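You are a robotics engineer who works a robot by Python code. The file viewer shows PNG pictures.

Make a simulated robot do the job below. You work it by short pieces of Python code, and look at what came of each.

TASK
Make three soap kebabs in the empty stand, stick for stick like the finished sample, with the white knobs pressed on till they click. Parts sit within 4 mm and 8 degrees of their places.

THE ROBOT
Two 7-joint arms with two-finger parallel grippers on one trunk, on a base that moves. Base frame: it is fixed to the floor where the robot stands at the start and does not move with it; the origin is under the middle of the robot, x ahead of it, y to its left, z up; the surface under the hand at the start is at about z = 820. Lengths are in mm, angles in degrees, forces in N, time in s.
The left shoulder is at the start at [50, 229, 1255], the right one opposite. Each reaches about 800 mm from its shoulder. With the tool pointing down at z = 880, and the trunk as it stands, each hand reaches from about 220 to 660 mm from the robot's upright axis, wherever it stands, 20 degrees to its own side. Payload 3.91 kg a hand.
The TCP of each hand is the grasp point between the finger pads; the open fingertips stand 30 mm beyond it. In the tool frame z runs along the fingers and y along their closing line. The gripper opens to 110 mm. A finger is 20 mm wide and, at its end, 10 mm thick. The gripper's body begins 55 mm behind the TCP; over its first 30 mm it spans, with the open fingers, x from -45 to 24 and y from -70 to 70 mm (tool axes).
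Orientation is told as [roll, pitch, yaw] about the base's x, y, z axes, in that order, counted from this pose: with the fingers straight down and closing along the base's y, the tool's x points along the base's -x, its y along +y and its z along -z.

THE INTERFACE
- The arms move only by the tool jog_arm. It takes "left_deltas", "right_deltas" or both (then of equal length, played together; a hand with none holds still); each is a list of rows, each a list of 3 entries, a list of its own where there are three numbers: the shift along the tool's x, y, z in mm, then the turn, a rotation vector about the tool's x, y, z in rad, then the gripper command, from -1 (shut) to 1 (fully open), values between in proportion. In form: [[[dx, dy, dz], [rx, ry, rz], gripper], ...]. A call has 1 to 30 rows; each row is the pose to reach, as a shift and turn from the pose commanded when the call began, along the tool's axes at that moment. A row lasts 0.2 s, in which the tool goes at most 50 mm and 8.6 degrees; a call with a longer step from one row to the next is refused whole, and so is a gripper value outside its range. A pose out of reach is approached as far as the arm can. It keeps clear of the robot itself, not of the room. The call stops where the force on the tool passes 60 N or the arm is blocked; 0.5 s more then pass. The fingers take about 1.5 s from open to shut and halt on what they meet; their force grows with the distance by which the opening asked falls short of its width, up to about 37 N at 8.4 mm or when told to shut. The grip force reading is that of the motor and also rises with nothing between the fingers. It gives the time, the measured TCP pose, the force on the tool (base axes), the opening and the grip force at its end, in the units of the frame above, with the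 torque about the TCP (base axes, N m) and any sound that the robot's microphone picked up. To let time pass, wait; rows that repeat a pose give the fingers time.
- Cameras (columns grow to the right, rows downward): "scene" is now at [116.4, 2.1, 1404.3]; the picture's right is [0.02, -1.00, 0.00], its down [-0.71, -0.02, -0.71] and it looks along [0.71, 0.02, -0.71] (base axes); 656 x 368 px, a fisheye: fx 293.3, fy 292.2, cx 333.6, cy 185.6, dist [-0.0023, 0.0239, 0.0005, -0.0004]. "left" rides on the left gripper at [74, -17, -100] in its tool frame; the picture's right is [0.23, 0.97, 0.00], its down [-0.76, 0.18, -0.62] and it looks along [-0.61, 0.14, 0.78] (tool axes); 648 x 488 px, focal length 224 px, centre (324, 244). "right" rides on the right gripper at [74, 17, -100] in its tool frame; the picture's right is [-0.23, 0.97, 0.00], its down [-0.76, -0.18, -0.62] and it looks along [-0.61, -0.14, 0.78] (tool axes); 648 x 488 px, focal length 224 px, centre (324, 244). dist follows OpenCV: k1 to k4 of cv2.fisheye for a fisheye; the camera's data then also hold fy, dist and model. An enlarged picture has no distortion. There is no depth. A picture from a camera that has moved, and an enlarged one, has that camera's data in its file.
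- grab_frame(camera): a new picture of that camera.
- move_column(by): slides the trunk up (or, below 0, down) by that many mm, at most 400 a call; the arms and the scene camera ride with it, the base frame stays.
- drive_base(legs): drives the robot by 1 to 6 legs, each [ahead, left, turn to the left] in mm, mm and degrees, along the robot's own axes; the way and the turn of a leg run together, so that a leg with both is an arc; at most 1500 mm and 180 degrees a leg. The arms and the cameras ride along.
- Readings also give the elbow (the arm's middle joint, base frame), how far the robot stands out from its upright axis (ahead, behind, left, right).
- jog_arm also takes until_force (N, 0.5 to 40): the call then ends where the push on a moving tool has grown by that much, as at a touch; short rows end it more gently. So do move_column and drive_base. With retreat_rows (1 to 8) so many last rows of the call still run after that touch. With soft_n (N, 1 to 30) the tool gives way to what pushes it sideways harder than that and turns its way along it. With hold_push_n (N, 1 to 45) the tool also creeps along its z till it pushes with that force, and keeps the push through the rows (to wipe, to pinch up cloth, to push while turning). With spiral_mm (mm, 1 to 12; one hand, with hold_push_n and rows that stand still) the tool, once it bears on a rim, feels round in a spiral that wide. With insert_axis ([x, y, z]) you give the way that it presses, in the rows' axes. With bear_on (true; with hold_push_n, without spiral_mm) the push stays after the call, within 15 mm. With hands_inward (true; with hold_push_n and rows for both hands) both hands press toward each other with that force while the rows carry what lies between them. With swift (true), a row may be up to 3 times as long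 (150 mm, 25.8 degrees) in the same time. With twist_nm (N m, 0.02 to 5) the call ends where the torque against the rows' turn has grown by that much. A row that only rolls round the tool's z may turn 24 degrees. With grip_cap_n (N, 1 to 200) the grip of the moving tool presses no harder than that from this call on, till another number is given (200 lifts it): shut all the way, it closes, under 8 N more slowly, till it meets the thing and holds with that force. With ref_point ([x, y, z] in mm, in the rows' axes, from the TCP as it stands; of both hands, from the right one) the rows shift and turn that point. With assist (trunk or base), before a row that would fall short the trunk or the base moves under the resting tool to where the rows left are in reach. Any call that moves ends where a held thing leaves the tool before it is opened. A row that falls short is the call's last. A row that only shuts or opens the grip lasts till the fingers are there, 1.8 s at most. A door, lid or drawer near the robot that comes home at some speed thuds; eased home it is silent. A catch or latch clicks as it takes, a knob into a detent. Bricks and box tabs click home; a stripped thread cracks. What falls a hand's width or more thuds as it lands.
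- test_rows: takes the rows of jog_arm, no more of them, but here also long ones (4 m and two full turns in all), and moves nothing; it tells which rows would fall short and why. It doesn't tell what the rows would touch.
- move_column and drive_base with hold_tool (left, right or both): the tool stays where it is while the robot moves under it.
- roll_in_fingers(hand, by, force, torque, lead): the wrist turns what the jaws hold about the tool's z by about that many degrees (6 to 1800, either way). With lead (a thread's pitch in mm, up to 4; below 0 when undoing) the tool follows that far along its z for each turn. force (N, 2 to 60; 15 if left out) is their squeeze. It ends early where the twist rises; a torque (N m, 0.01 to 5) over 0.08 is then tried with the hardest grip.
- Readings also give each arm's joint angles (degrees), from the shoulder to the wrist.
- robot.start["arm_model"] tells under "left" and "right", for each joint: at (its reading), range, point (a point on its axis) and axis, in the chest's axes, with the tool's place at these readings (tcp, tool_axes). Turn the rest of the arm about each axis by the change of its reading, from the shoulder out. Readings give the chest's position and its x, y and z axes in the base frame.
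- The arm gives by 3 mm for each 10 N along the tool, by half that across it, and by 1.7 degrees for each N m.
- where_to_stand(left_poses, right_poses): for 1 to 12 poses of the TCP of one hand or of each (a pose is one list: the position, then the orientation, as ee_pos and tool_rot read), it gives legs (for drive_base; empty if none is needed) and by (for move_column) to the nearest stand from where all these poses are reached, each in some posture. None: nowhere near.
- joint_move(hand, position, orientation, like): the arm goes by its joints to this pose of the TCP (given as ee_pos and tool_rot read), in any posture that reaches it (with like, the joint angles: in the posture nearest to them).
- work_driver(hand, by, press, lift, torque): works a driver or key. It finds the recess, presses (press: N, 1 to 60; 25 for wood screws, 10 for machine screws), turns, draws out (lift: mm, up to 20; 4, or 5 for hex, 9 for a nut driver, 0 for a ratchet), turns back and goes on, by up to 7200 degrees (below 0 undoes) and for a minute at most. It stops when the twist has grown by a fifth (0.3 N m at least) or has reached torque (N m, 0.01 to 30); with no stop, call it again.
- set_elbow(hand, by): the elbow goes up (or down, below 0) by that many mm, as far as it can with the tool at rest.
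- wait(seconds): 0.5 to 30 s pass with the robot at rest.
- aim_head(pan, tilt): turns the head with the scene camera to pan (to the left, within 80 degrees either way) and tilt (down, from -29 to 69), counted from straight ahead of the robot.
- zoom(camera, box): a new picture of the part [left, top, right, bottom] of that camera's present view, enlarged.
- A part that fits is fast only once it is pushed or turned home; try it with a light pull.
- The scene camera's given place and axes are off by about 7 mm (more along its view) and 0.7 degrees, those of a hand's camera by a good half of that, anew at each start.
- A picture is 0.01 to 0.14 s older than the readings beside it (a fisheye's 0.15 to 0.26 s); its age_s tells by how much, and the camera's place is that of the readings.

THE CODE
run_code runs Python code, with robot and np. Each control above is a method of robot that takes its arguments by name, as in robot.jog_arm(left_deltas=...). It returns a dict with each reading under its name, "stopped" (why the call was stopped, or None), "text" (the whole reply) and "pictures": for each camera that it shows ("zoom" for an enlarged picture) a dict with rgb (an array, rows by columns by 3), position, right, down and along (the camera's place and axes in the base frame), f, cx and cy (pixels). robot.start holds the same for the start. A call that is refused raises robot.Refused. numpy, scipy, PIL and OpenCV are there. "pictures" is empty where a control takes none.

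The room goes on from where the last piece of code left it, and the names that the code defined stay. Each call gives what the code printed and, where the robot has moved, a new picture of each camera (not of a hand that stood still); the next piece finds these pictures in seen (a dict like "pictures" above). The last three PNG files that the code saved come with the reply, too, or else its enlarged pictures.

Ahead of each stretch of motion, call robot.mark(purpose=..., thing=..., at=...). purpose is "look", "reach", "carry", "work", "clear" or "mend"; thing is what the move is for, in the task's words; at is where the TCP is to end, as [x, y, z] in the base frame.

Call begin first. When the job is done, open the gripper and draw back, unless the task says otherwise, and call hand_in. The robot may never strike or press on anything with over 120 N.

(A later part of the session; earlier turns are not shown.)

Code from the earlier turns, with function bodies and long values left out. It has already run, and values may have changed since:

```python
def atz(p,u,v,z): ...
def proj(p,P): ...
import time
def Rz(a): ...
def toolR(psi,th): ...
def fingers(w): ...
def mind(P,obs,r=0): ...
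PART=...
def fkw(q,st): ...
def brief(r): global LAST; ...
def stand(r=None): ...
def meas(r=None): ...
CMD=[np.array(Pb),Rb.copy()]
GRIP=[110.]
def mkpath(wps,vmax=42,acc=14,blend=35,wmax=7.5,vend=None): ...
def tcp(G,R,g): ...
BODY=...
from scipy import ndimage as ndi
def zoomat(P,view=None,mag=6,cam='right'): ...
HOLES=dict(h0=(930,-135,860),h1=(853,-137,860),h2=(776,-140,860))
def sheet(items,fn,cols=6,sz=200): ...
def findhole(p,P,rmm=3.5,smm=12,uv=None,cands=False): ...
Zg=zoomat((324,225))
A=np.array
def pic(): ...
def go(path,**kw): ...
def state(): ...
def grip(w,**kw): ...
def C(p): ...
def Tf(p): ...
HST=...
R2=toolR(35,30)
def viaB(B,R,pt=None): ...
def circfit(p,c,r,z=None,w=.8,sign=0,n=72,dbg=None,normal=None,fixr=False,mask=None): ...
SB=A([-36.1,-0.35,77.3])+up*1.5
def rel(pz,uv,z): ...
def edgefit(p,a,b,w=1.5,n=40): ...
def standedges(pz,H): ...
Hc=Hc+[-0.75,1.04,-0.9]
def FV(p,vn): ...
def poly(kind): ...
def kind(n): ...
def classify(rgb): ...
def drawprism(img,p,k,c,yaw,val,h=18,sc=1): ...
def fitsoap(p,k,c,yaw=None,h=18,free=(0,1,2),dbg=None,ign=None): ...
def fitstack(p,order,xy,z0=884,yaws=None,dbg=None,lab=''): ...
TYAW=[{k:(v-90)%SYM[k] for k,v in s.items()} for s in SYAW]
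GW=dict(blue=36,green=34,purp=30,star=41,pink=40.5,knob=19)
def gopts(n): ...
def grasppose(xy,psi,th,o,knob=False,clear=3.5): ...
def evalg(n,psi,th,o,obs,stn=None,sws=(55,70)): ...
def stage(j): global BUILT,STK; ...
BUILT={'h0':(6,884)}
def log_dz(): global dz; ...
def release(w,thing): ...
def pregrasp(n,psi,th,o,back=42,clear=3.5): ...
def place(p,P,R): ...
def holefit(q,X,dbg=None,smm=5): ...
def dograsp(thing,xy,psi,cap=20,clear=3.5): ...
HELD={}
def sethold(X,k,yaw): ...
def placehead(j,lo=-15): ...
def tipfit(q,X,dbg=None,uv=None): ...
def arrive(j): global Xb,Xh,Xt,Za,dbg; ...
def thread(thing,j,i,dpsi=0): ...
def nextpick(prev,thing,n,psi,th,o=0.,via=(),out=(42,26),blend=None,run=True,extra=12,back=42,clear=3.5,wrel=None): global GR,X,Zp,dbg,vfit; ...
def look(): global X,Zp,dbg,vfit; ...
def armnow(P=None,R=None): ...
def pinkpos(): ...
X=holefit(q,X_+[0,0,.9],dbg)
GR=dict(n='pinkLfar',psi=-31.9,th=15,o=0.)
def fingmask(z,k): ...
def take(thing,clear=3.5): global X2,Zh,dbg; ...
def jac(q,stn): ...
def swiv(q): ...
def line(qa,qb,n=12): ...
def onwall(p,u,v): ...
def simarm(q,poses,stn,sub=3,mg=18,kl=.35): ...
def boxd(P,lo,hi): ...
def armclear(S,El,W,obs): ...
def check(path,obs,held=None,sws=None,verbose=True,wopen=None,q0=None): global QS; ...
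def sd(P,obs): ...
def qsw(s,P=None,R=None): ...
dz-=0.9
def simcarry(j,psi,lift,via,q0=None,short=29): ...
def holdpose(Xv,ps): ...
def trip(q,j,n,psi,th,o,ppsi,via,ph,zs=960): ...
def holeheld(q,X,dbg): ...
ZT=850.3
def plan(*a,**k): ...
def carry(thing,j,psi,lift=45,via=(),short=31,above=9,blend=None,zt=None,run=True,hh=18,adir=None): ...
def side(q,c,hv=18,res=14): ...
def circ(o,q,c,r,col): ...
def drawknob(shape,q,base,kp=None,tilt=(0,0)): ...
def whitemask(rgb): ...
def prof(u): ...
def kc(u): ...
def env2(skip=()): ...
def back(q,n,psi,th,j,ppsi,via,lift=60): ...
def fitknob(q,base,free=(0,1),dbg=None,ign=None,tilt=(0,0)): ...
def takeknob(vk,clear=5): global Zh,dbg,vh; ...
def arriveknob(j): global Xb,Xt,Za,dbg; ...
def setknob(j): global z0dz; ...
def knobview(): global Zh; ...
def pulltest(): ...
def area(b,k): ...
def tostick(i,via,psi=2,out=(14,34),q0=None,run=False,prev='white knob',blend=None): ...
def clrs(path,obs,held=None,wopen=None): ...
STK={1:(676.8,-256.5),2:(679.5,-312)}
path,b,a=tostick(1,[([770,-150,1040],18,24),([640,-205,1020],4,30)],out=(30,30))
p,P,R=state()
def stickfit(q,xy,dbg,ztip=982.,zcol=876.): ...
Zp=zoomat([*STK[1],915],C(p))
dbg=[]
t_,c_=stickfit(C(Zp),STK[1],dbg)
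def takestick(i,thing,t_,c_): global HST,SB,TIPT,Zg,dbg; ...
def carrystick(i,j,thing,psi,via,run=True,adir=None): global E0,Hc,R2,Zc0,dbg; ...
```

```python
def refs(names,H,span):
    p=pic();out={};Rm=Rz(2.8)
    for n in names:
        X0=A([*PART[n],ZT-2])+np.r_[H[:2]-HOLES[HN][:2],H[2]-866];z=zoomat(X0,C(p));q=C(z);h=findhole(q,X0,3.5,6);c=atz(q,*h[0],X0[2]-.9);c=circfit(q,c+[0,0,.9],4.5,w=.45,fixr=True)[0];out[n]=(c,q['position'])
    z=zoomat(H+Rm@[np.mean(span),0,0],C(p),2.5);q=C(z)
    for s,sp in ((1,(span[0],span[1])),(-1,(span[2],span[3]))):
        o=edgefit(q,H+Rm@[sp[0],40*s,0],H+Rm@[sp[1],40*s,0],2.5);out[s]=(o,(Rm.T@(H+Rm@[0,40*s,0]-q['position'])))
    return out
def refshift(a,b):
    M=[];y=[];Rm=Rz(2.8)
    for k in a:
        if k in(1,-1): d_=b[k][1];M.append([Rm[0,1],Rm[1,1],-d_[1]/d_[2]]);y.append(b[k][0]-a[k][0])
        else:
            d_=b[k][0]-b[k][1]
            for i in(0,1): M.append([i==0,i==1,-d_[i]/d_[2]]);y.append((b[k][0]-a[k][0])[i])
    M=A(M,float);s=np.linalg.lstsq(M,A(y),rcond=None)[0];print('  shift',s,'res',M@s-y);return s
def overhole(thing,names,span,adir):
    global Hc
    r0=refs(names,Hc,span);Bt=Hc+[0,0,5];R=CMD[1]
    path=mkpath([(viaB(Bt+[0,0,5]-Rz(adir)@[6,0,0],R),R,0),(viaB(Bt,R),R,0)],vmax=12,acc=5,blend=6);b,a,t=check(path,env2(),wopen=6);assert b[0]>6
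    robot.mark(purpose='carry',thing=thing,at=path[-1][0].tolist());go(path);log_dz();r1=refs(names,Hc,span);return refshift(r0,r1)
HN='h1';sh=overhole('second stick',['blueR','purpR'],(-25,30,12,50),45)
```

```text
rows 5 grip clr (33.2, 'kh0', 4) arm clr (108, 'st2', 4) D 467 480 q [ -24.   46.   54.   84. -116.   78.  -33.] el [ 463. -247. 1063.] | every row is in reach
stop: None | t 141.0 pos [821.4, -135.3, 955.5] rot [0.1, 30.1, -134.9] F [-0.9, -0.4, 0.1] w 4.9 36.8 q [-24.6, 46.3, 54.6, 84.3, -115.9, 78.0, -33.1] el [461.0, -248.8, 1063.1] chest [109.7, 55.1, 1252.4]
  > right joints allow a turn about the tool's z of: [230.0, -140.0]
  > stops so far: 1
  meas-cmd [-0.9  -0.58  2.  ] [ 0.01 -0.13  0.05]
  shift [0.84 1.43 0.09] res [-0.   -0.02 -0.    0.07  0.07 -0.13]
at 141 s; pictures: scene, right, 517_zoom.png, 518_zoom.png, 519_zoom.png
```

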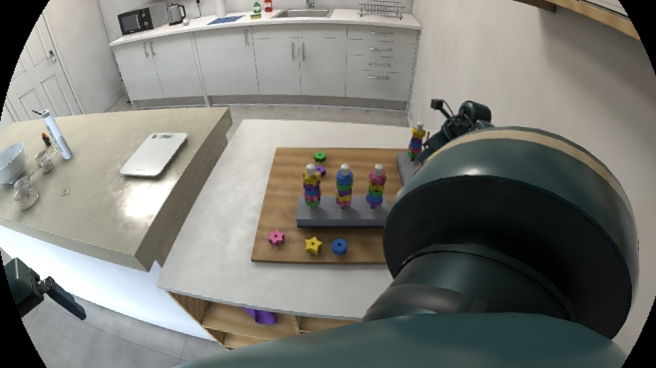

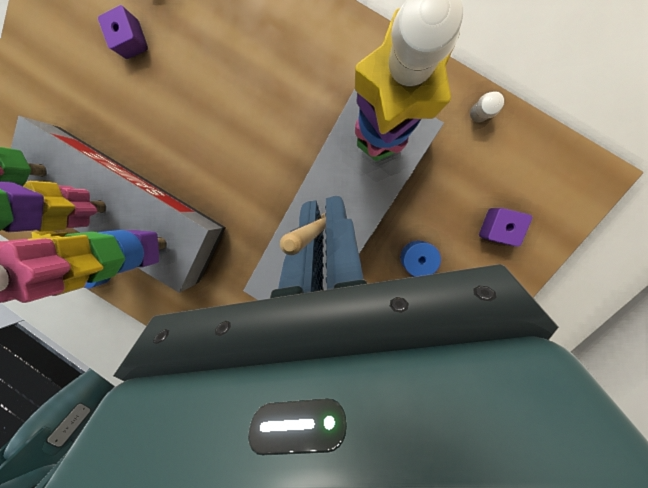

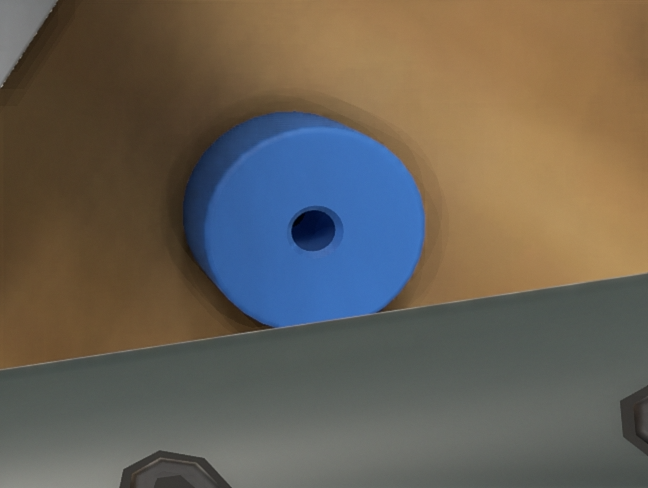

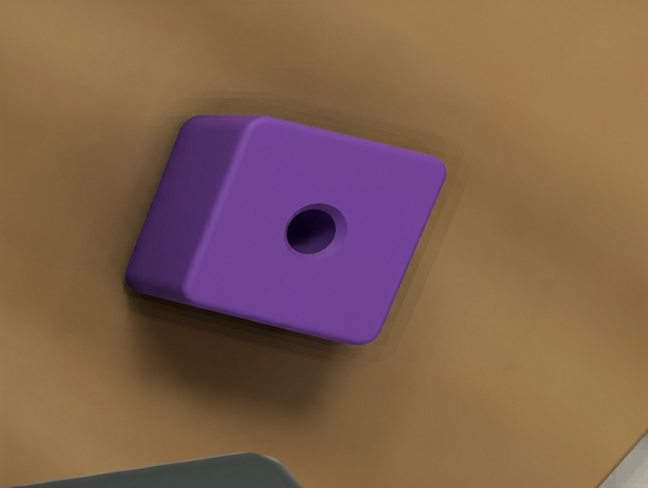

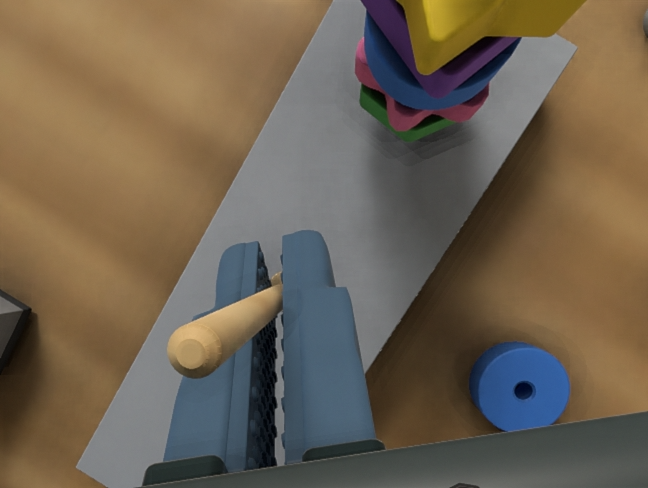

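```python
def insertstick(thing,j,sh):
    global Hc
    Hc=Hc+sh;R=CMD[1];zs=[3,1.5,0,-1.5,-3,-5,-8,-12,-16,-20,-23,-25,-26.5,-28,-29.5,-31]
    path=[(viaB(Hc+[0,0,z],R),R,0) for z in zs];b,a,t=check(path,env2(),wopen=6);assert b[0]>4
    robot.mark(purpose='work',thing=thing,at=path[-4][0].tolist());z0=dz;r=go(path,until_force=5)
    if r['stopped']: CMD[0]=A([*path[-1][0][:2],meas()[0][2]-z0]);CMD[1]=R
    zb=(meas()[0]+R@SB)[2];print('  bottom z',zb.round(1));BUILT[f'h{j}']=(6,886);return zb
zb=insertstick('second stick into the middle hole',1,sh);p,P,R=state()
HELD.update(k='stick');GW['stick']=14;GR['ppsi']=45
print(gopts('pinkR'))
if zb<844:
  for psi,th in ((94.4,24),(94.4,20),(-25.6,22)):
    plan('second stick','pink soap','pinkR',psi,th,via=[([775,-225,950],(45+psi)/2+15,th)],out=(44,22),blend=[20,50])
```

```text
rows 16 grip clr (18.6, 'stand', 15) arm clr (92, 'st2', 15) D 481 492 q [ -23.   44.   51.   80. -117.   73.  -36.] el [ 459. -240. 1054.] | every row is in reach
stop: stopped in row 16 (right hand): the force on the tool changed by as much as was asked; the commanded pose now lies on the row's line, as far along as the tool got | t 144.8 pos [823.3, -132.8, 924.0] rot [0.1, 30.2, -134.8] F [-0.8, -1.2, 0.9] w 4.9 36.8 q [-23.5, 44.7, 51.2, 81.3, -116.6, 73.7, -35.4] el [460.4, -243.6, 1054.6] chest [109.7, 55.1, 1252.4]
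  > right joints allow a turn about the tool's z of: [230.0, -140.0]
  > stops so far: 1
  > stopped in row 16 (right hand): the force on the tool changed by as much as was asked; the commanded pose now lies on the row's line, as far along as the tool got
  meas-cmd [0. 0. 0.] [0. 0. 0.]
  bottom z 841.5
now [ 821.44 -133.47  923.57] now-cmd [-1.7  -0.18  1.57] [-0.08  0.06 -0.04]
[(np.float64(-25.7), 0), (np.float64(34.3), 0), (np.float64(94.3), 0)]
rows 11 grip clr (8.8, 'knh1', 0) arm clr (56, 'wall', 10) D 473 576 q [ -34.   57.   58.   47.  -99.   93. -109.] el [ 488. -272. 1120.] | every row is in reach
   at grasp [ -28.   56.   51.   42. -100.   88. -112.] [ 494. -258. 1106.] (39.64978717339111, 'st2') (585, 24, 'greenR', [37, 43], 'st2', 30, 6)
rows 11 grip clr (8.8, 'knh1', 0) arm clr (71, 'wall', 10) D 473 566 q [ -36.   56.   58.   52. -101.   91. -105.] el [ 481. -276. 1119.] | every row is in reach
   at grasp [ -31.   55.   51.   47. -102.   86. -108.] [ 486. -264. 1105.] (42.38357891616983, 'st2') (575, 24, 'st2', [38, 45], 'st2', 31, 6)
rows 14 grip clr (8.8, 'knh1', 0) arm clr (89, 'st2', 13) D 441 485 q [ -30.   33.   62.   95. -149.   85.   32.] el [ 392. -251. 1030.] | every row is in reach
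   at grasp [ -31.   33.   56.   88. -148.   76.   33.] [ 395. -252. 1032.] (60.185167195605274, 'st2') (466, 6, 'greenR', [60, 60], 'st2', 22, 1)
at 145 s; pictures: scene, right
```

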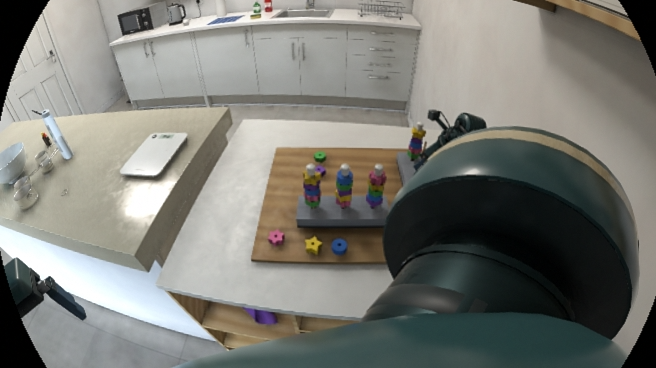

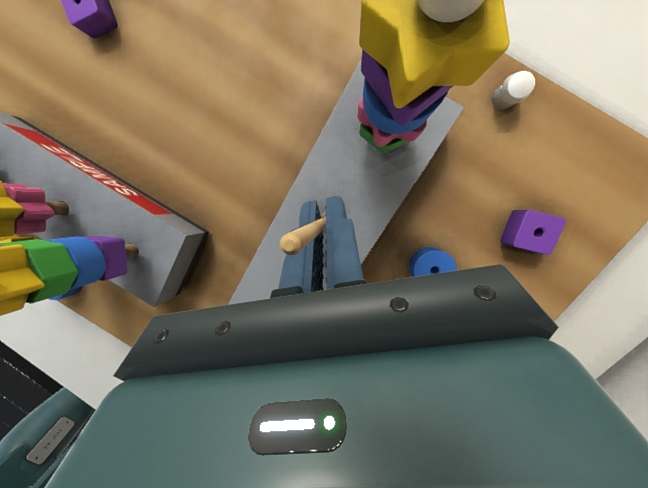

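```python
nextpick('second stick','pink soap','pinkR',94.4,25,via=[([775,-225,950],80,25)],out=(44,22),blend=[20,50]);print(armnow())
```

```text
rows 11 grip clr (8.8, 'knh1', 0) arm clr (52, 'wall', 10) D 474 579 q [ -34.   58.   58.   45.  -99.   93. -110.] el [ 490. -270. 1121.] | every row is in reach
stop: None | t 145.3 pos [822.6, -132.7, 922.5] rot [0.1, 30.2, -134.8] F [0.5, 0.5, -0.6] w 25.6 0.1 q [-23.5, 44.7, 51.1, 81.4, -116.7, 73.7, -35.2] el [460.4, -243.6, 1054.6] chest [109.7, 55.1, 1252.4]
  > right joints allow a turn about the tool's z of: [230.0, -140.0]
  > stops so far: 1
  meas-cmd [-0.54  0.59  0.5 ] [ 0.08 -0.2   0.15]
stop: None | t 148.0 pos [766.6, -284.1, 909.9] rot [0.0, 24.9, -85.7] F [0.2, -0.1, -0.3] w 52.7 0.1 q [-35.3, 57.8, 57.9, 46.1, -97.0, 92.3, -109.3] el [488.8, -272.7, 1123.7] chest [109.7, 55.1, 1252.4]
  > right joints allow a turn about the tool's z of: [280.0, -60.0]
  > stops so far: 1
  meas-cmd [-0.39  0.04  1.68] [-0.1  -0.01 -0.1 ]
now [ 766.58 -283.12  911.42] now-cmd [-0.42  1.02  3.2 ] [-0.21  0.02 -0.01]
  hole [ 766.18 -265.47] 3.68 [ 766.   -265.57] 3.93 0.07 0.07
  fit [ 766.09 -265.52    4.26   17.  ] map (np.float64(765.6159523707988), np.float64(-266.22857660997227))
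(np.float64(64.0), (np.float64(52.74528841832938), 'wall'))
at 148 s; pictures: scene, right, dbg.png
```

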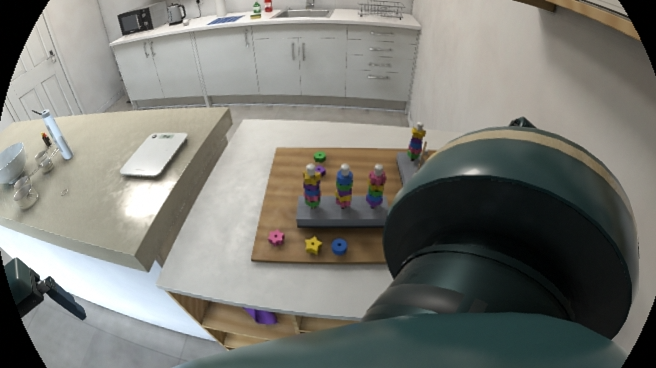

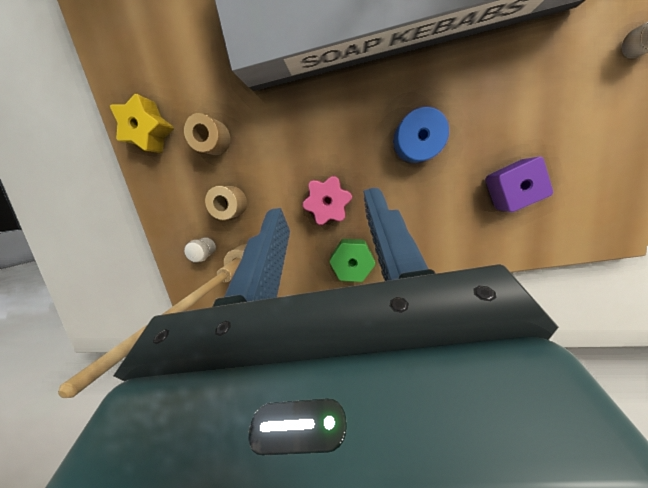

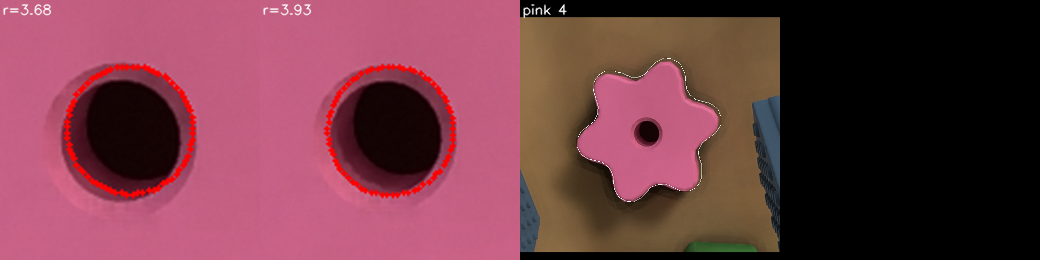

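```python
def holeseed(q,X,span=2.5):
    im=ndi.gaussian_filter(q['rgb'].astype(float),(1,1,0));g=np.arange(-span,span+.01,.125);Cs=A([[a,b,0] for a in g for b in g])+X;t=np.linspace(0,6.283,32,endpoint=False);d_=np.c_[np.cos(t),np.sin(t),0*t]
    def smp(r,z): uv=proj(q,(Cs[:,None]+r*d_+[0,0,z]).reshape(-1,3));return np.stack([ndi.map_coordinates(im[...,k],[uv[:,1],uv[:,0]],order=1,mode='nearest') for k in range(3)],-1).reshape(len(Cs),32,3)
    s=sum(np.sqrt(np.linalg.norm(smp(r+.17,z)-smp(r-.17,z),axis=2)).mean(1) for r,z in((4.5,0),(3.5,-.9)));return Cs[s.argmax()]
def holefit(q,X,dbg=None,smm=5):
    h=findhole(q,A(X,float),3.5,smm);c=holeseed(q,atz(q,*h[0],X[2])) if h is not None else holeseed(q,A(X,float),4)
    c1,r1,e1=circfit(q,c-[0,0,.9],3.5,w=.2,dbg=dbg);c2,r2,e2=circfit(q,c,4.5,w=.2,dbg=dbg)
    print('  hole',c1[:2],round(r1,2),c2[:2],round(r2,2),round(e1,2),round(e2,2));assert abs(r2-4.5)<.15 and np.linalg.norm((c1-c2)[:2])<.3
    return A([*((c1[:2]+c2[:2])/2),X[2]])
look();take('pink soap',clear=4);ps=placehead(1,0);print(ps)
carry('pink soap',1,ps,lift=70,via=[([780,-200,1005],65)],run=False);print([int(fkw(q_,stand())[2][3][2]) for q_ in QS])
```

```text
now [ 766.58 -283.12  911.42] now-cmd [-0.42  1.02  3.2 ] [-0.21  0.02 -0.01]
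  hole [ 765.55 -266.01] 3.5 [ 765.55 -266.  ] 4.51 0.03 0.02
  fit [ 765.55 -266.      4.28   17.  ] map (np.float64(765.6159523707988), np.float64(-266.22857660997227))
rows 5 grip clr (23.9, 'greenR', 4) arm clr (39, 'st2', 4) D 580 587 q [ -28.   57.   50.   40.  -98.   88. -113.] el [ 496. -258. 1109.] | every row is in reach
stop: None | t 150.3 pos [766.9, -274.5, 866.7] rot [0.1, 24.9, -85.7] F [-0.3, -0.6, -0.2] w 39.9 17.7 q [-28.5, 57.0, 49.5, 40.4, -97.4, 87.6, -112.8] el [494.6, -258.6, 1107.9] chest [109.7, 55.1, 1252.4]
  > right joints allow a turn about the tool's z of: [290.0, -60.0]
  > stops so far: 1
  meas-cmd [0.68 0.35 0.66] [-0.09 -0.1  -0.07]
now [ 765.47 -274.52  867.27] now-cmd [-0.76  0.33  1.23] [-0.16 -0.1   0.1 ]
  hole [ 765.69 -265.86] 3.5 [ 765.7  -265.87] 4.49 0.02 0.02
  yaw 3.6913236663967037 held at [ 1.35  0.15 18.4 ] width 39.9
52.13836383360331
rows 11 grip clr (10.9, 'knh1', 10) arm clr (46, 'st2', 0) D 471 584 q [ -39.   55.   67.   87. -105.   88.  -34.] el [ 473. -283. 1122.] | every row is in reach
[1111, 1116, 1124, 1125, 1121, 1118, 1116, 1117, 1118, 1120, 1121]
at 150 s; pictures: scene, right, dbg.png
```

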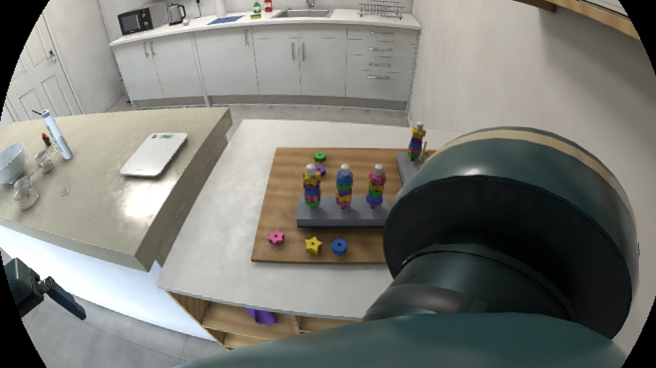

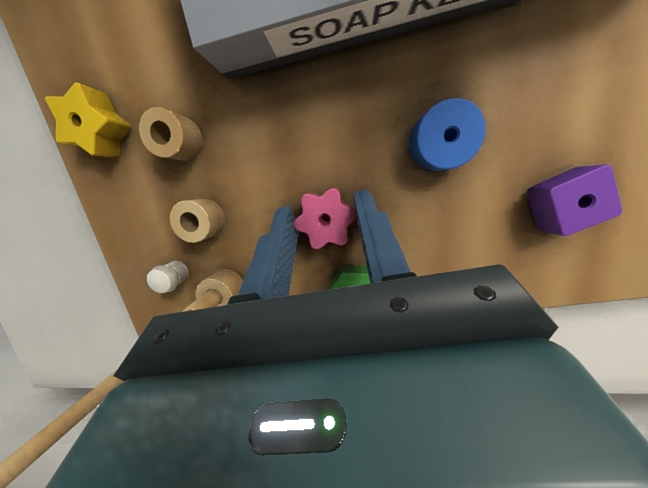

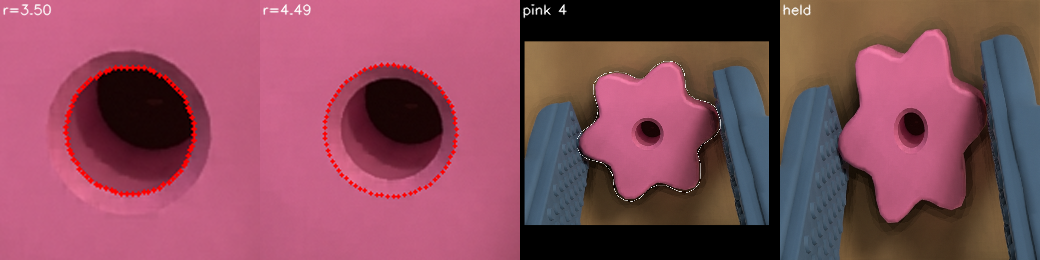

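```python
r=carry('pink soap',1,ps,lift=70,via=[([780,-200,1005],65)]);arrive(1)
```

```text
rows 11 grip clr (10.9, 'knh1', 10) arm clr (46, 'st2', 0) D 471 584 q [ -39.   55.   67.   87. -105.   88.  -34.] el [ 473. -283. 1122.] | every row is in reach
stop: None | t 153.1 pos [805.1, -159.1, 1035.8] rot [0.2, 25.1, -127.5] F [0.3, 0.7, 0.1] w 39.9 18.4 q [-36.4, 54.5, 66.5, 86.9, -106.1, 89.4, -35.2] el [473.6, -279.4, 1113.2] chest [109.7, 55.1, 1252.0]
  > right joints allow a turn about the tool's z of: [220.0, -140.0]
  > stops so far: 1
  meas-cmd [ 0.41 -0.25  1.7 ] [-0.03 -0.2   0.28]
now [ 803.74 -159.01 1035.04] now-cmd [-0.95 -0.16  0.94] [ 0.01 -0.16  0.25]
  hole [ 810.26 -151.84 1017.45] 4.51 0.02
  bottom-top [-0.1   0.05] 0.01
  slip [-0.08 -0.01 -0.55]
  tip [ 828.93 -126.55] 1.59 [ 828.95 -126.58] 2.99 0.02 0.02
  tip-hole0 [-0.44  0.81]
at 153 s; pictures: scene, right, dbg.png
```

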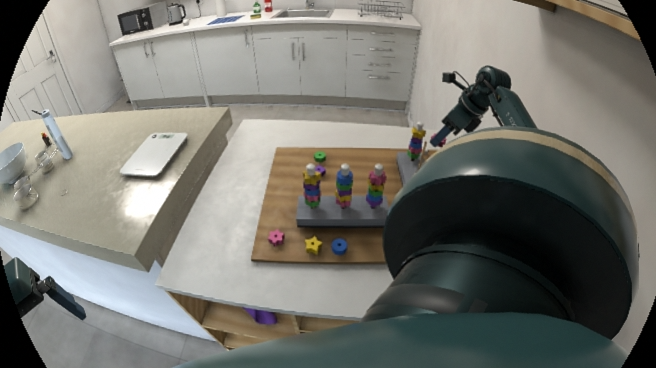

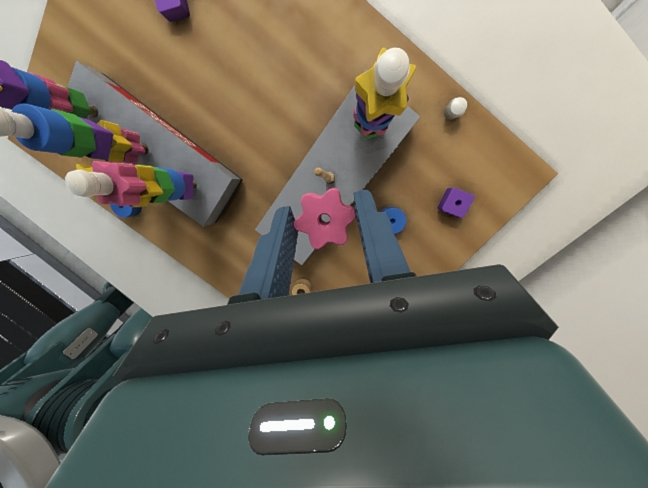

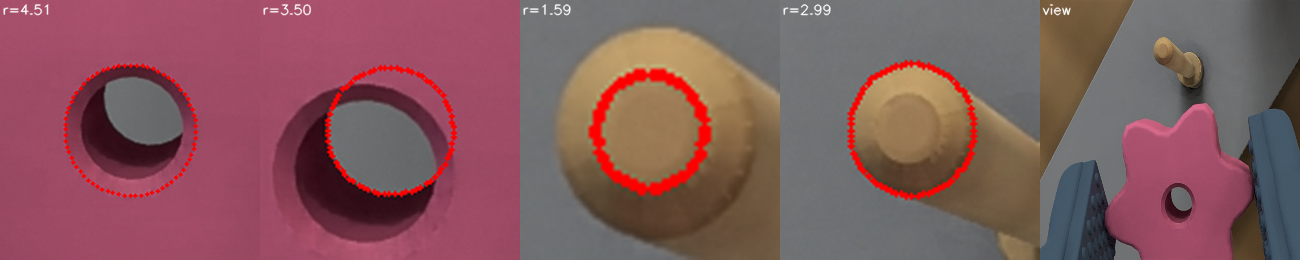

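```python
ok=thread('pink soap',1,0);p,P,R=state();Zh=zoomat((322,225),p,4);sheet([(Zh['rgb'],'')],'dbg.png',1,400)
plan('pink soap','yellow soap','starR',27.3,24,o=-6.7,via=[([690,-175,945],35,24)],out=(48,22),blend=[20,60])
```

```text
rows 26 grip clr (18.9, 'kh0', 25) arm clr (100, 'st2', 25) D 472 503 q [ -29.   53.   46.   77. -108.   72.  -39.] el [ 480. -259. 1092.] | every row is in reach
stop: None | t 160.3 pos [824.5, -133.2, 922.2] rot [0.2, 25.1, -127.5] F [-1.6, 0.2, 2.2] w 39.9 18.2 q [-29.4, 53.2, 45.8, 77.0, -107.5, 72.0, -39.1] el [479.2, -262.0, 1094.6] chest [109.6, 55.1, 1252.1]
  > right joints allow a turn about the tool's z of: [240.0, -130.0]
  > stops so far: 1
  meas-cmd [1.04 0.41 2.25] [-0.03 -0.2   0.28]
  soap top 905.6 seat 905.0
now [ 823.5  -133.88  923.42] now-cmd [ 0.03 -0.27  3.47] [-0.05 -0.23  0.31]
rows 9 grip clr (7.2, 'kh1', 0) arm clr (79, 'wall', 4) D 326 499 q [ -49.    8.   66.  123. -125.   76.  -19.] el [ 231. -261. 1048.] | every row is in reach
   at grasp [ -46.    7.   61.  117. -129.   72.  -22.] [ 236. -248. 1032.] (np.float64(122.85248795901234), 'wall') (352, 22, 'hold0', [129, 84], 'wall', 11, 1)
at 160 s; pictures: scene, right, dbg.png
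```

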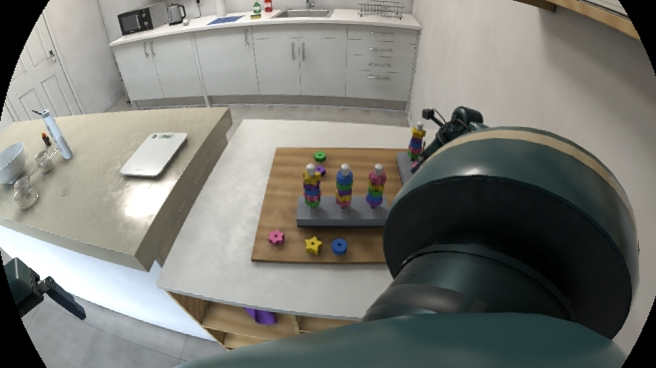

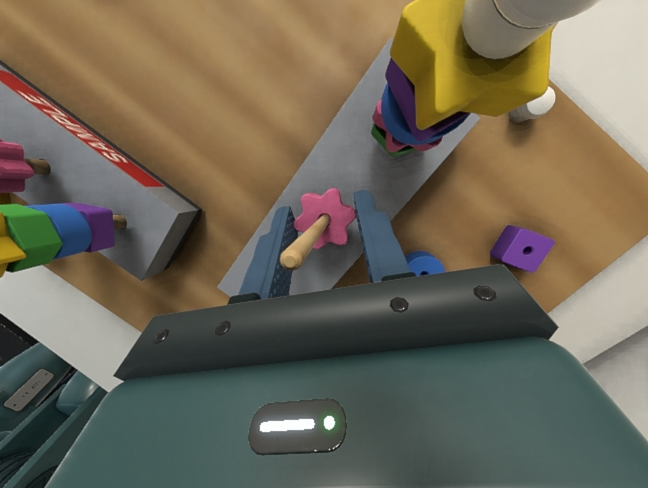

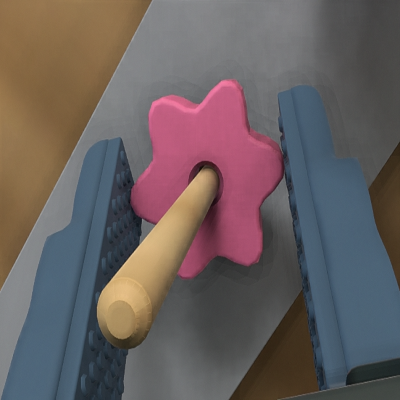

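```python
nextpick('pink soap','yellow soap','starR',27.3,24,o=-6.7,via=[([690,-175,945],35,24)],out=(48,22),blend=[20,60])
```

```text
rows 9 grip clr (7.2, 'kh1', 0) arm clr (79, 'wall', 4) D 326 499 q [ -49.    8.   66.  123. -125.   76.  -19.] el [ 231. -261. 1048.] | every row is in reach
stop: None | t 160.9 pos [824.0, -134.4, 921.7] rot [-0.4, 25.0, -127.7] F [0.2, -0.6, 1.5] w 52.3 0.0 q [-29.2, 53.5, 45.4, 76.5, -107.2, 72.3, -39.1] el [482.1, -261.7, 1092.8] chest [109.7, 55.1, 1252.0]
  > right joints allow a turn about the tool's z of: [240.0, -130.0]
  > stops so far: 1
  meas-cmd [ 0.54 -0.79  1.75] [0.22 0.29 0.33]
stop: None | t 163.2 pos [597.4, -197.3, 909.0] rot [0.2, 24.0, -152.5] F [0.4, 0.2, -0.2] w 55.4 0.1 q [-49.3, 7.7, 66.0, 123.2, -124.8, 76.5, -19.3] el [230.5, -262.3, 1047.4] chest [109.8, 55.1, 1252.2]
  > right joints allow a turn about the tool's z of: [240.0, -160.0]
  > stops so far: 1
  meas-cmd [ 0.43 -1.09  0.64] [-0.16 -0.08  0.12]
now [ 596.01 -196.91  911.44] now-cmd [-0.96 -0.7   3.08] [-0.2  -0.04  0.09]
  hole [ 618.8 -184.6] 3.49 [ 618.79 -184.6 ] 4.52 0.02 0.02
  fit [ 618.79 -184.6    63.29   17.  ] map (np.float64(618.2744706349649), np.float64(-185.21139100462804))
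at 163 s; pictures: scene, right, dbg.png
```

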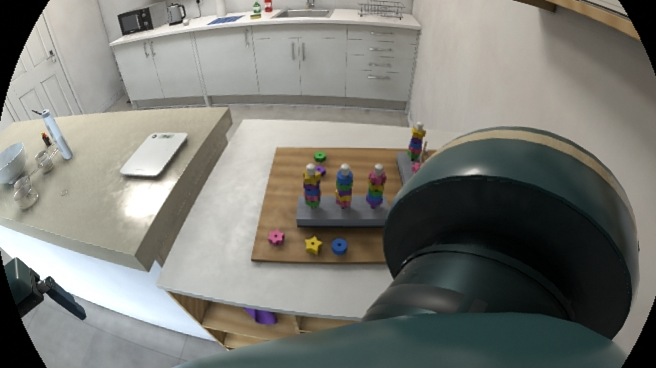

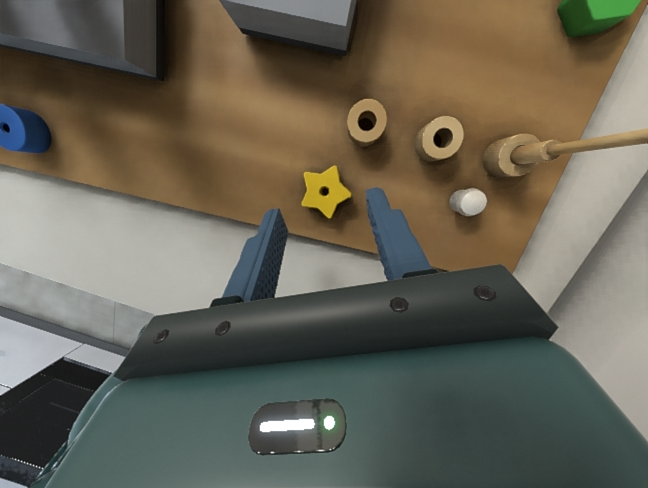

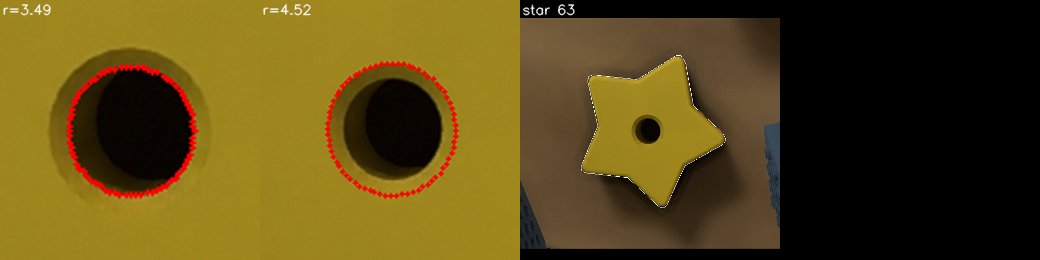

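```python
take('yellow soap',clear=4);ps=placehead(1,0);print(ps);assert 40<LAST['right_grip_width']<45
r=carry('yellow soap',1,ps,lift=55,via=[([720,-165,990],31)],short=30);arrive(1)
```

```text
rows 5 grip clr (21.0, 'hold0', 4) arm clr (113, 'wall', 0) D 329 352 q [ -45.    7.   61.  117. -129.   72.  -22.] el [ 237. -246. 1031.] | every row is in reach
stop: None | t 165.5 pos [607.6, -193.6, 869.0] rot [0.1, 24.0, -152.6] F [0.6, -0.8, 0.3] w 43.0 18.2 q [-46.3, 7.6, 60.9, 117.4, -128.9, 71.7, -21.5] el [237.0, -250.9, 1032.3] chest [109.7, 55.1, 1252.2]
  > right joints allow a turn about the tool's z of: [240.0, -160.0]
  > stops so far: 1
  meas-cmd [ 2.35 -2.01  1.87] [-0.08 -0.04  0.06]
now [ 605.21 -191.01  869.  ] now-cmd [-0.04  0.58  1.87] [-0.06  0.05  0.09]
  hole [ 618.4  -184.85] 3.52 [ 618.41 -184.86] 4.51 0.02 0.02
  yaw 63.31303089419356 held at [ 6.02  0.05 22.82] width 43.0
33.48989879330644
rows 10 grip clr (10.4, 'knh1', 9) arm clr (85, 'wall', 5) D 326 435 q [ -38.   51.   66.   97. -114.   89.  -11.] el [ 459. -282. 1105.] | every row is in reach
stop: None | t 168.1 pos [792.8, -151.9, 1037.7] rot [-0.1, 24.0, -146.5] F [-1.7, -0.1, 0.3] w 43.0 17.4 q [-37.6, 51.7, 66.3, 96.8, -114.3, 88.8, -10.9] el [459.1, -281.7, 1109.0] chest [109.7, 55.1, 1252.1]
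  > right joints allow a turn about the tool's z of: [200.0, -160.0]
  > stops so far: 1
  meas-cmd [0.81 0.13 1.3 ] [0.08 0.05 0.05]
now [ 792.57 -151.22 1038.7 ] now-cmd [0.58 0.8  2.3 ] [-0.11  0.24  0.05]
  hole [ 804.39 -143.93 1018.19] 4.51 0.01
  bottom-top [-0.12  0.1 ] 0.02
  slip [ 0.05 -0.01  0.19]
  tip [ 828.33 -127.97] 1.56 [ 828.34 -128.  ] 2.98 0.02 0.02
  tip-hole0 [-1.03 -0.61]
at 168 s; pictures: scene, right, dbg.png
```

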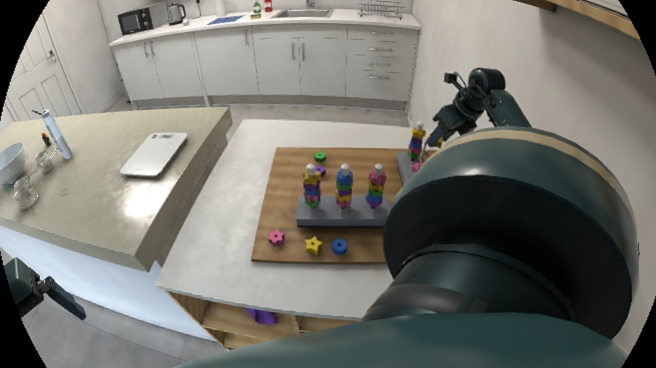

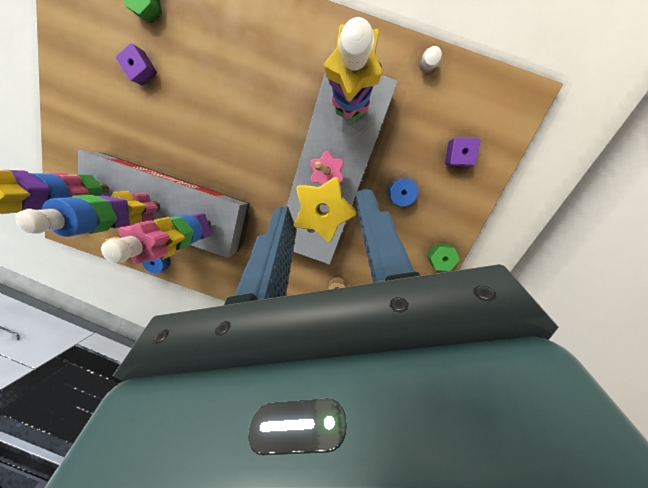

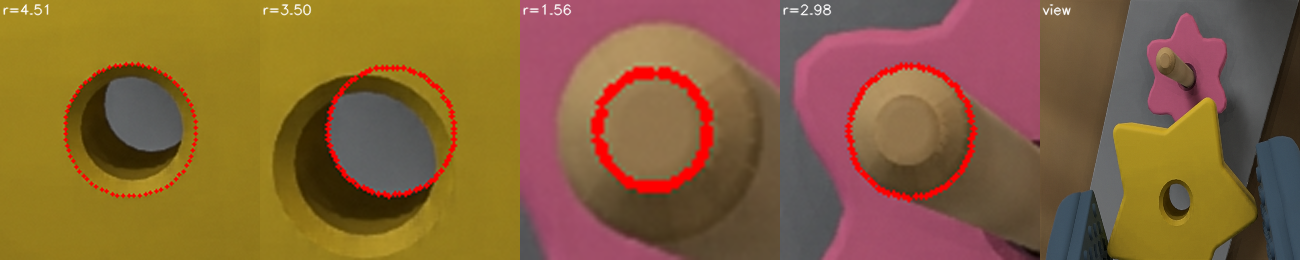

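```python
print('pink yaw',fitsoap(C(Za),'pink',A([*Xt[:2],905-dz]),21.5,17,ign=ndi.binary_dilation(classify(Za['rgb'])==3,iterations=4))[2],TYAW[1]['pink'])
ok=thread('yellow soap',1,1);p,P,R=state();Zh=zoomat((322,225),p,4);sheet([(Zh['rgb'],'')],'dbg.png',1,400)
def back(q,n,psi,th,j,ppsi,via,lift=60,adir=15):
    Pg,Rp=grasppose(PART[n],psi,th,0);H=HOLES[f'h{j}'];R1_=toolR(ppsi,th);Pe=A([H[0],H[1],1018])-20*R1_[:,2]-Rz(adir)@[30,0,0]
    sv=(CMD[0],CMD[1]);CMD[0],CMD[1]=Pg,Rp;q=simarm(q,[(Pg,Rp)],stand(),mg=18,kl=.6,sub=8)[-1]
    pp=mkpath([(Pg+[0,0,lift],Rp,0)]+[(A(v[0],float),toolR(v[1],th),0) for v in via]+[(Pe,R1_,0)],blend=[30]+[70]*len(via));Q2=simarm(q,[(P,R) for P,R,w in pp],stand(),mg=18,kl=.6);CMD[0],CMD[1]=sv
    c2=min(armclear(*fkw(q_,stand())[2][[1,3,5]],env2()) for q_ in Q2);print('   back',Q2[-1].round(),fkw(Q2[-1],stand())[2][3].round(),round(c2[0]),c2[1],'max elbow z',max(int(fkw(q_,stand())[2][3][2]) for q_ in Q2))
for th in (11,15):
    kw=dict(via=[([775,-100,1040],38,20),([835,90,1000],48,th)],out=(44,50),blend=[20,50,80])
    plan('yellow soap','purple soap','purp1',49.6,th,**kw);back(QS[-1].copy(),'purp1',49.6,th,1,12.5,[([815,0,1030],28)],adir=-15)
```

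```text
pink yaw 21.830785394086256 21.5
rows 24 grip clr (36.1, 'kh0', 13) arm clr (99, 'wall', 0) D 437 471 q [ -33.   51.   49.   87. -117.   73.  -13.] el [ 465. -268. 1090.] | every row is in reach
stop: None | t 174.3 pos [815.3, -135.2, 941.5] rot [-0.1, 24.0, -146.5] F [0.2, 0.7, 2.0] w 43.0 17.8 q [-32.9, 51.0, 49.5, 86.9, -117.2, 73.2, -13.2] el [468.0, -268.4, 1091.3] chest [109.7, 55.1, 1252.1]
  > right joints allow a turn about the tool's z of: [220.0, -160.0]
  > stops so far: 1
  meas-cmd [-0.75  0.98  1.59] [0.08 0.05 0.05]
  soap top 923.3 seat 923.0
now [ 816.18 -135.43  942.25] now-cmd [0.13 0.75 2.33] [-0.07  0.14  0.04]
rows 14 grip clr (8.1, 'kh1', 0) arm clr (61, 'shelf', 8) D 420 561 q [-66. 133.  18.  58. -33.  38. -17.] el [ 623.  -19. 1323.] | every row is in reach
   at grasp [-66. 135.  15.  56. -25.  34. -22.] [ 621.   -8. 1326.] (np.float64(180.87789971934959), 'shelf') (577, 23, 'greenfar', [31, 42], 'skn2', 47, 6)
   back [-11. 130. -50.  93. -30.  32.  -2.] [ 547. -160. 1433.] 33 shelf max elbow z 1432
rows 14 grip clr (8.1, 'kh1', 0) arm clr (58, 'shelf', 8) D 419 549 q [-66. 131.  18.  62. -36.  33. -15.] el [ 625.  -31. 1319.] | every row is in reach
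   at grasp [-66. 133.  16.  59. -26.  29. -22.] [ 623.  -18. 1323.] (177.69300795204254, 'skn1') (567, 22, 'greenfar', [23, 35], 'skn2', 49, 5)
   back [-10. 131. -52.  97. -29.  25.  -3.] [ 542. -160. 1438.] 32 shelf max elbow z 1438
at 174 s; pictures: scene, right, dbg.png
```

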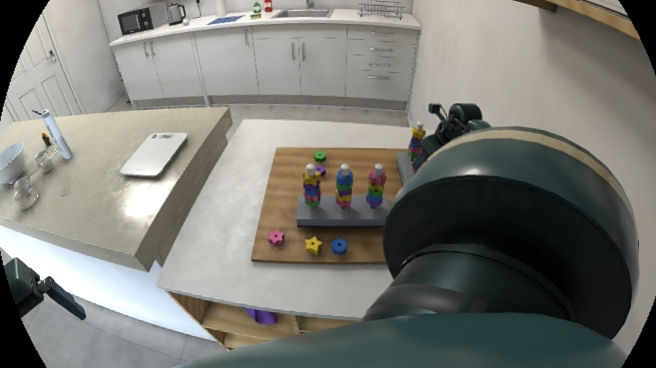

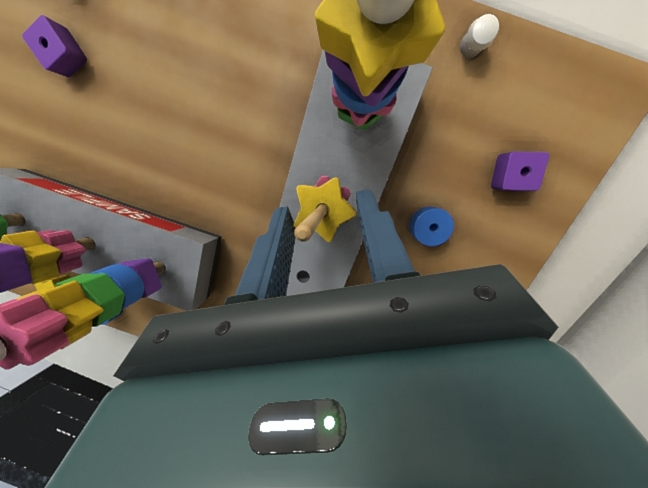

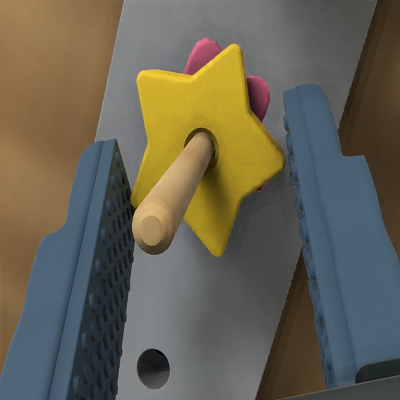

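```python
BODYS=BODY[::3]
def quickclr(path,obs,held=None,wopen=None,k0=0):
    Pn=np.vstack([P+np.vstack([BODYS,fingers(wopen or max(w,6))]+([held] if held is not None else []))@R.T for P,R,w in path[k0:]]);Pn=Pn[Pn[:,2]<1015];return mind(Pn,obs)
def simpath(q,path): return simarm(q,[(P,R) for P,R,w in path],stand(),mg=18,kl=.6)
def elbz(Q): s=stand();return A([fkw(q_,s)[2][3] for q_ in Q])
def pathout(n,psi,th,o,via,out,blend=None):
    Pp,Rp=pregrasp(n,psi,th,o);w=GW[kind(n)]+12;w0_=GW[HELD['k']]+12;P0,Rc=CMD
    sv=GRIP[0];GRIP[0]=w0_;pp=mkpath([(P0-Rz(GR['ppsi'])@[out[0],0,0]+[0,0,out[1]],Rc,w0_)]+[(A(Pv,float),toolR(ps,tv),w) for Pv,ps,tv in via]+[(Pp,Rp,w)],blend=blend or [20]+[70]*len(via));GRIP[0]=sv;return pp
rng=np.random.default_rng(0);res=[];ob=env2();t0=time.time()
for it in range(400):
    th=rng.choice([11,14]);out=(rng.uniform(40,60),rng.uniform(0,60))
    via=[([rng.uniform(770,830),rng.uniform(-90,-30),rng.uniform(930,1040)],rng.uniform(5,75),rng.uniform(8,35)),([rng.uniform(820,880),rng.uniform(20,110),rng.uniform(930,1000)],rng.uniform(20,70),rng.uniform(8,25))]
    pp=pathout('purp1',49.6,th,0,via,out);Q=simpath(LAST['right_joint angles'],pp);E_=elbz(Q)
    if E_[:,2].max()>1215 or Q[-1,0]<10: continue
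    c=quickclr(pp,ob,k0=2)
    res.append((len(pp),round(c[0]),c[1],int(E_[:,2].max()),Q[-1].round(),th,np.round(out),[(np.round(v[0]).tolist(),round(v[1]),round(v[2])) for v in via]))
res=[r for r in res if r[1]>=8];res.sort(key=lambda r:(r[0],r[3]));print(time.time()-t0,len(res))
for r in res[:12]: print(r)
```

```text
11.625420093536377 110
(12, 13, 'knh1', 1126, array([  41.,   46.,  -21.,   54., -130.,   81.,  -10.]), np.int64(11), array([47., 34.]), [([788.0, -72.0, 974.0], 30, 27), ([845.0, 25.0, 930.0], 41, 15)])
(12, 12, 'skn2', 1130, array([  37.,   48.,  -21.,   59., -128.,   78.,   -9.]), np.int64(14), array([43., 19.]), [([773.0, -30.0, 977.0], 52, 16), ([829.0, 37.0, 931.0], 54, 25)])
(12, 9, 'knh1', 1142, array([  41.,   47.,  -24.,   54., -128.,   80.,   -9.]), np.int64(11), array([41., 19.]), [([783.0, -75.0, 971.0], 47, 22), ([879.0, 101.0, 958.0], 52, 21)])
(12, 11, 'kh1', 1145, array([  38.,   49.,  -23.,   59., -126.,   77.,   -8.]), np.int64(14), array([54.,  3.]), [([780.0, -71.0, 981.0], 45, 23), ([853.0, 71.0, 959.0], 34, 17)])
(12, 12, 'knh1', 1159, array([  42.,   48.,  -25.,   54., -127.,   80.,   -9.]), np.int64(11), array([56., 30.]), [([788.0, -74.0, 964.0], 38, 15), ([822.0, 38.0, 970.0], 34, 14)])
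(13, 11, 'skn2', 1118, array([  41.,   47.,  -21.,   54., -130.,   81.,  -10.]), np.int64(11), array([55., 24.]), [([777.0, -41.0, 968.0], 53, 35), ([862.0, 102.0, 931.0], 50, 10)])
(13, 10, 'skn2', 1120, array([  41.,   47.,  -22.,   54., -129.,   81.,  -10.]), np.int64(11), array([52., 56.]), [([774.0, -57.0, 954.0], 54, 30), ([835.0, 97.0, 942.0], 44, 10)])
(13, 12, 'kh1', 1120, array([  41.,   47.,  -21.,   54., -129.,   81.,  -10.]), np.int64(11), array([57., 15.]), [([781.0, -51.0, 972.0], 42, 28), ([848.0, 105.0, 940.0], 62, 21)])
(13, 11, 'knh1', 1126, array([  41.,   46.,  -21.,   54., -130.,   81.,  -10.]), np.int64(11), array([45., 53.]), [([774.0, -70.0, 947.0], 37, 30), ([834.0, 25.0, 958.0], 30, 10)])
(13, 11, 'knh1', 1128, array([  38.,   49.,  -21.,   59., -127.,   78.,   -8.]), np.int64(14), array([44., 28.]), [([781.0, -55.0, 981.0], 54, 33), ([847.0, 106.0, 947.0], 63, 18)])
(13, 8, 'kh1', 1131, array([  37.,   48.,  -20.,   59., -128.,   78.,   -9.]), np.int64(14), array([53., 46.]), [([790.0, -39.0, 930.0], 49, 16), ([858.0, 43.0, 945.0], 51, 16)])
(13, 15, 'knh1', 1132, array([  41.,   47.,  -22.,   54., -129.,   81.,  -10.]), np.int64(11), array([55., 12.]), [([775.0, -80.0, 984.0], 30, 30), ([848.0, 70.0, 957.0], 58, 20)])
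at 174 s; pictures: none, as the robot has not moved
```

```python
kw=dict(via=[([777,-62,970],40,22),([848,70,950],48,15)],out=(54,22),blend=[20,70,70])
pp=pathout('purp1',49.6,12,0,kw['via'],kw['out']);print(clrs(pp,env2()),elbz(simpath(LAST['right_joint angles'],pp))[:,2].round())
plan('yellow soap','purple soap','purp1',49.6,12,**kw);assert QS[-1,0]>20 and min(clrs(pp,env2())[2:])>=8
nextpick('yellow soap','purple soap','purp1',49.6,12,**kw);print(armnow(*grasppose(X[:2],49.6,12,0)))
```

```text
[6, 18, 20, 16, 32, 16, 39, 50, 60, 44, 32, 28] [1090. 1088. 1088. 1093. 1102. 1121. 1141. 1129. 1112. 1104. 1101. 1100.]
rows 12 grip clr (8.0, 'kh1', 0) arm clr (49, 'skn2', 11) D 422 558 q [  40.   48.  -23.   56. -128.   80.   -9.] el [ 592.  -63. 1100.] | every row is in reach
   at grasp [  41.   44.  -24.   48. -129.   74.  -13.] [ 587.  -45. 1091.] (27.02128910344897, 'skn2') (574, 23, 'greenfar', [29, 40], 'skn2', 48, 6)
rows 12 grip clr (8.0, 'kh1', 0) arm clr (49, 'skn2', 11) D 422 558 q [  40.   48.  -23.   56. -128.   80.   -9.] el [ 592.  -63. 1100.] | every row is in reach
stop: None | t 174.9 pos [815.3, -136.0, 940.6] rot [-0.1, 24.0, -146.5] F [0.1, 0.1, -0.4] w 54.8 0.1 q [-32.8, 51.0, 49.3, 86.8, -117.3, 73.1, -13.2] el [467.3, -266.9, 1091.4] chest [109.7, 55.1, 1252.1]
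  > right joints allow a turn about the tool's z of: [220.0, -160.0]
  > stops so far: 1
  meas-cmd [-0.75  0.18  0.69] [0.08 0.05 0.05]
stop: None | t 177.7 pos [854.8, 150.5, 910.1] rot [-0.1, 11.9, -130.6] F [-0.1, 0.4, 0.8] w 41.7 0.0 q [39.8, 47.2, -21.1, 56.0, -128.8, 80.2, -9.4] el [592.2, -64.2, 1096.7] chest [109.7, 55.1, 1252.4]
  > right joints allow a turn about the tool's z of: [190.0, -160.0]
  > stops so far: 1
  meas-cmd [-0.67 -0.7   1.11] [-0.01  0.14 -0.18]
now [854.   152.59 910.69] now-cmd [-1.47  1.39  1.69] [-0.05  0.25 -0.13]
  hole [861.49 156.68] 3.51 [861.46 156.67] 4.51 0.02 0.01
  fit [861.47 156.67   4.71  17.  ] map (np.float64(861.1459116978714), np.float64(157.86725868359628))
(np.float64(52.0), (26.559288252491008, 'skn2'))
at 178 s; pictures: scene, right, dbg.png
```

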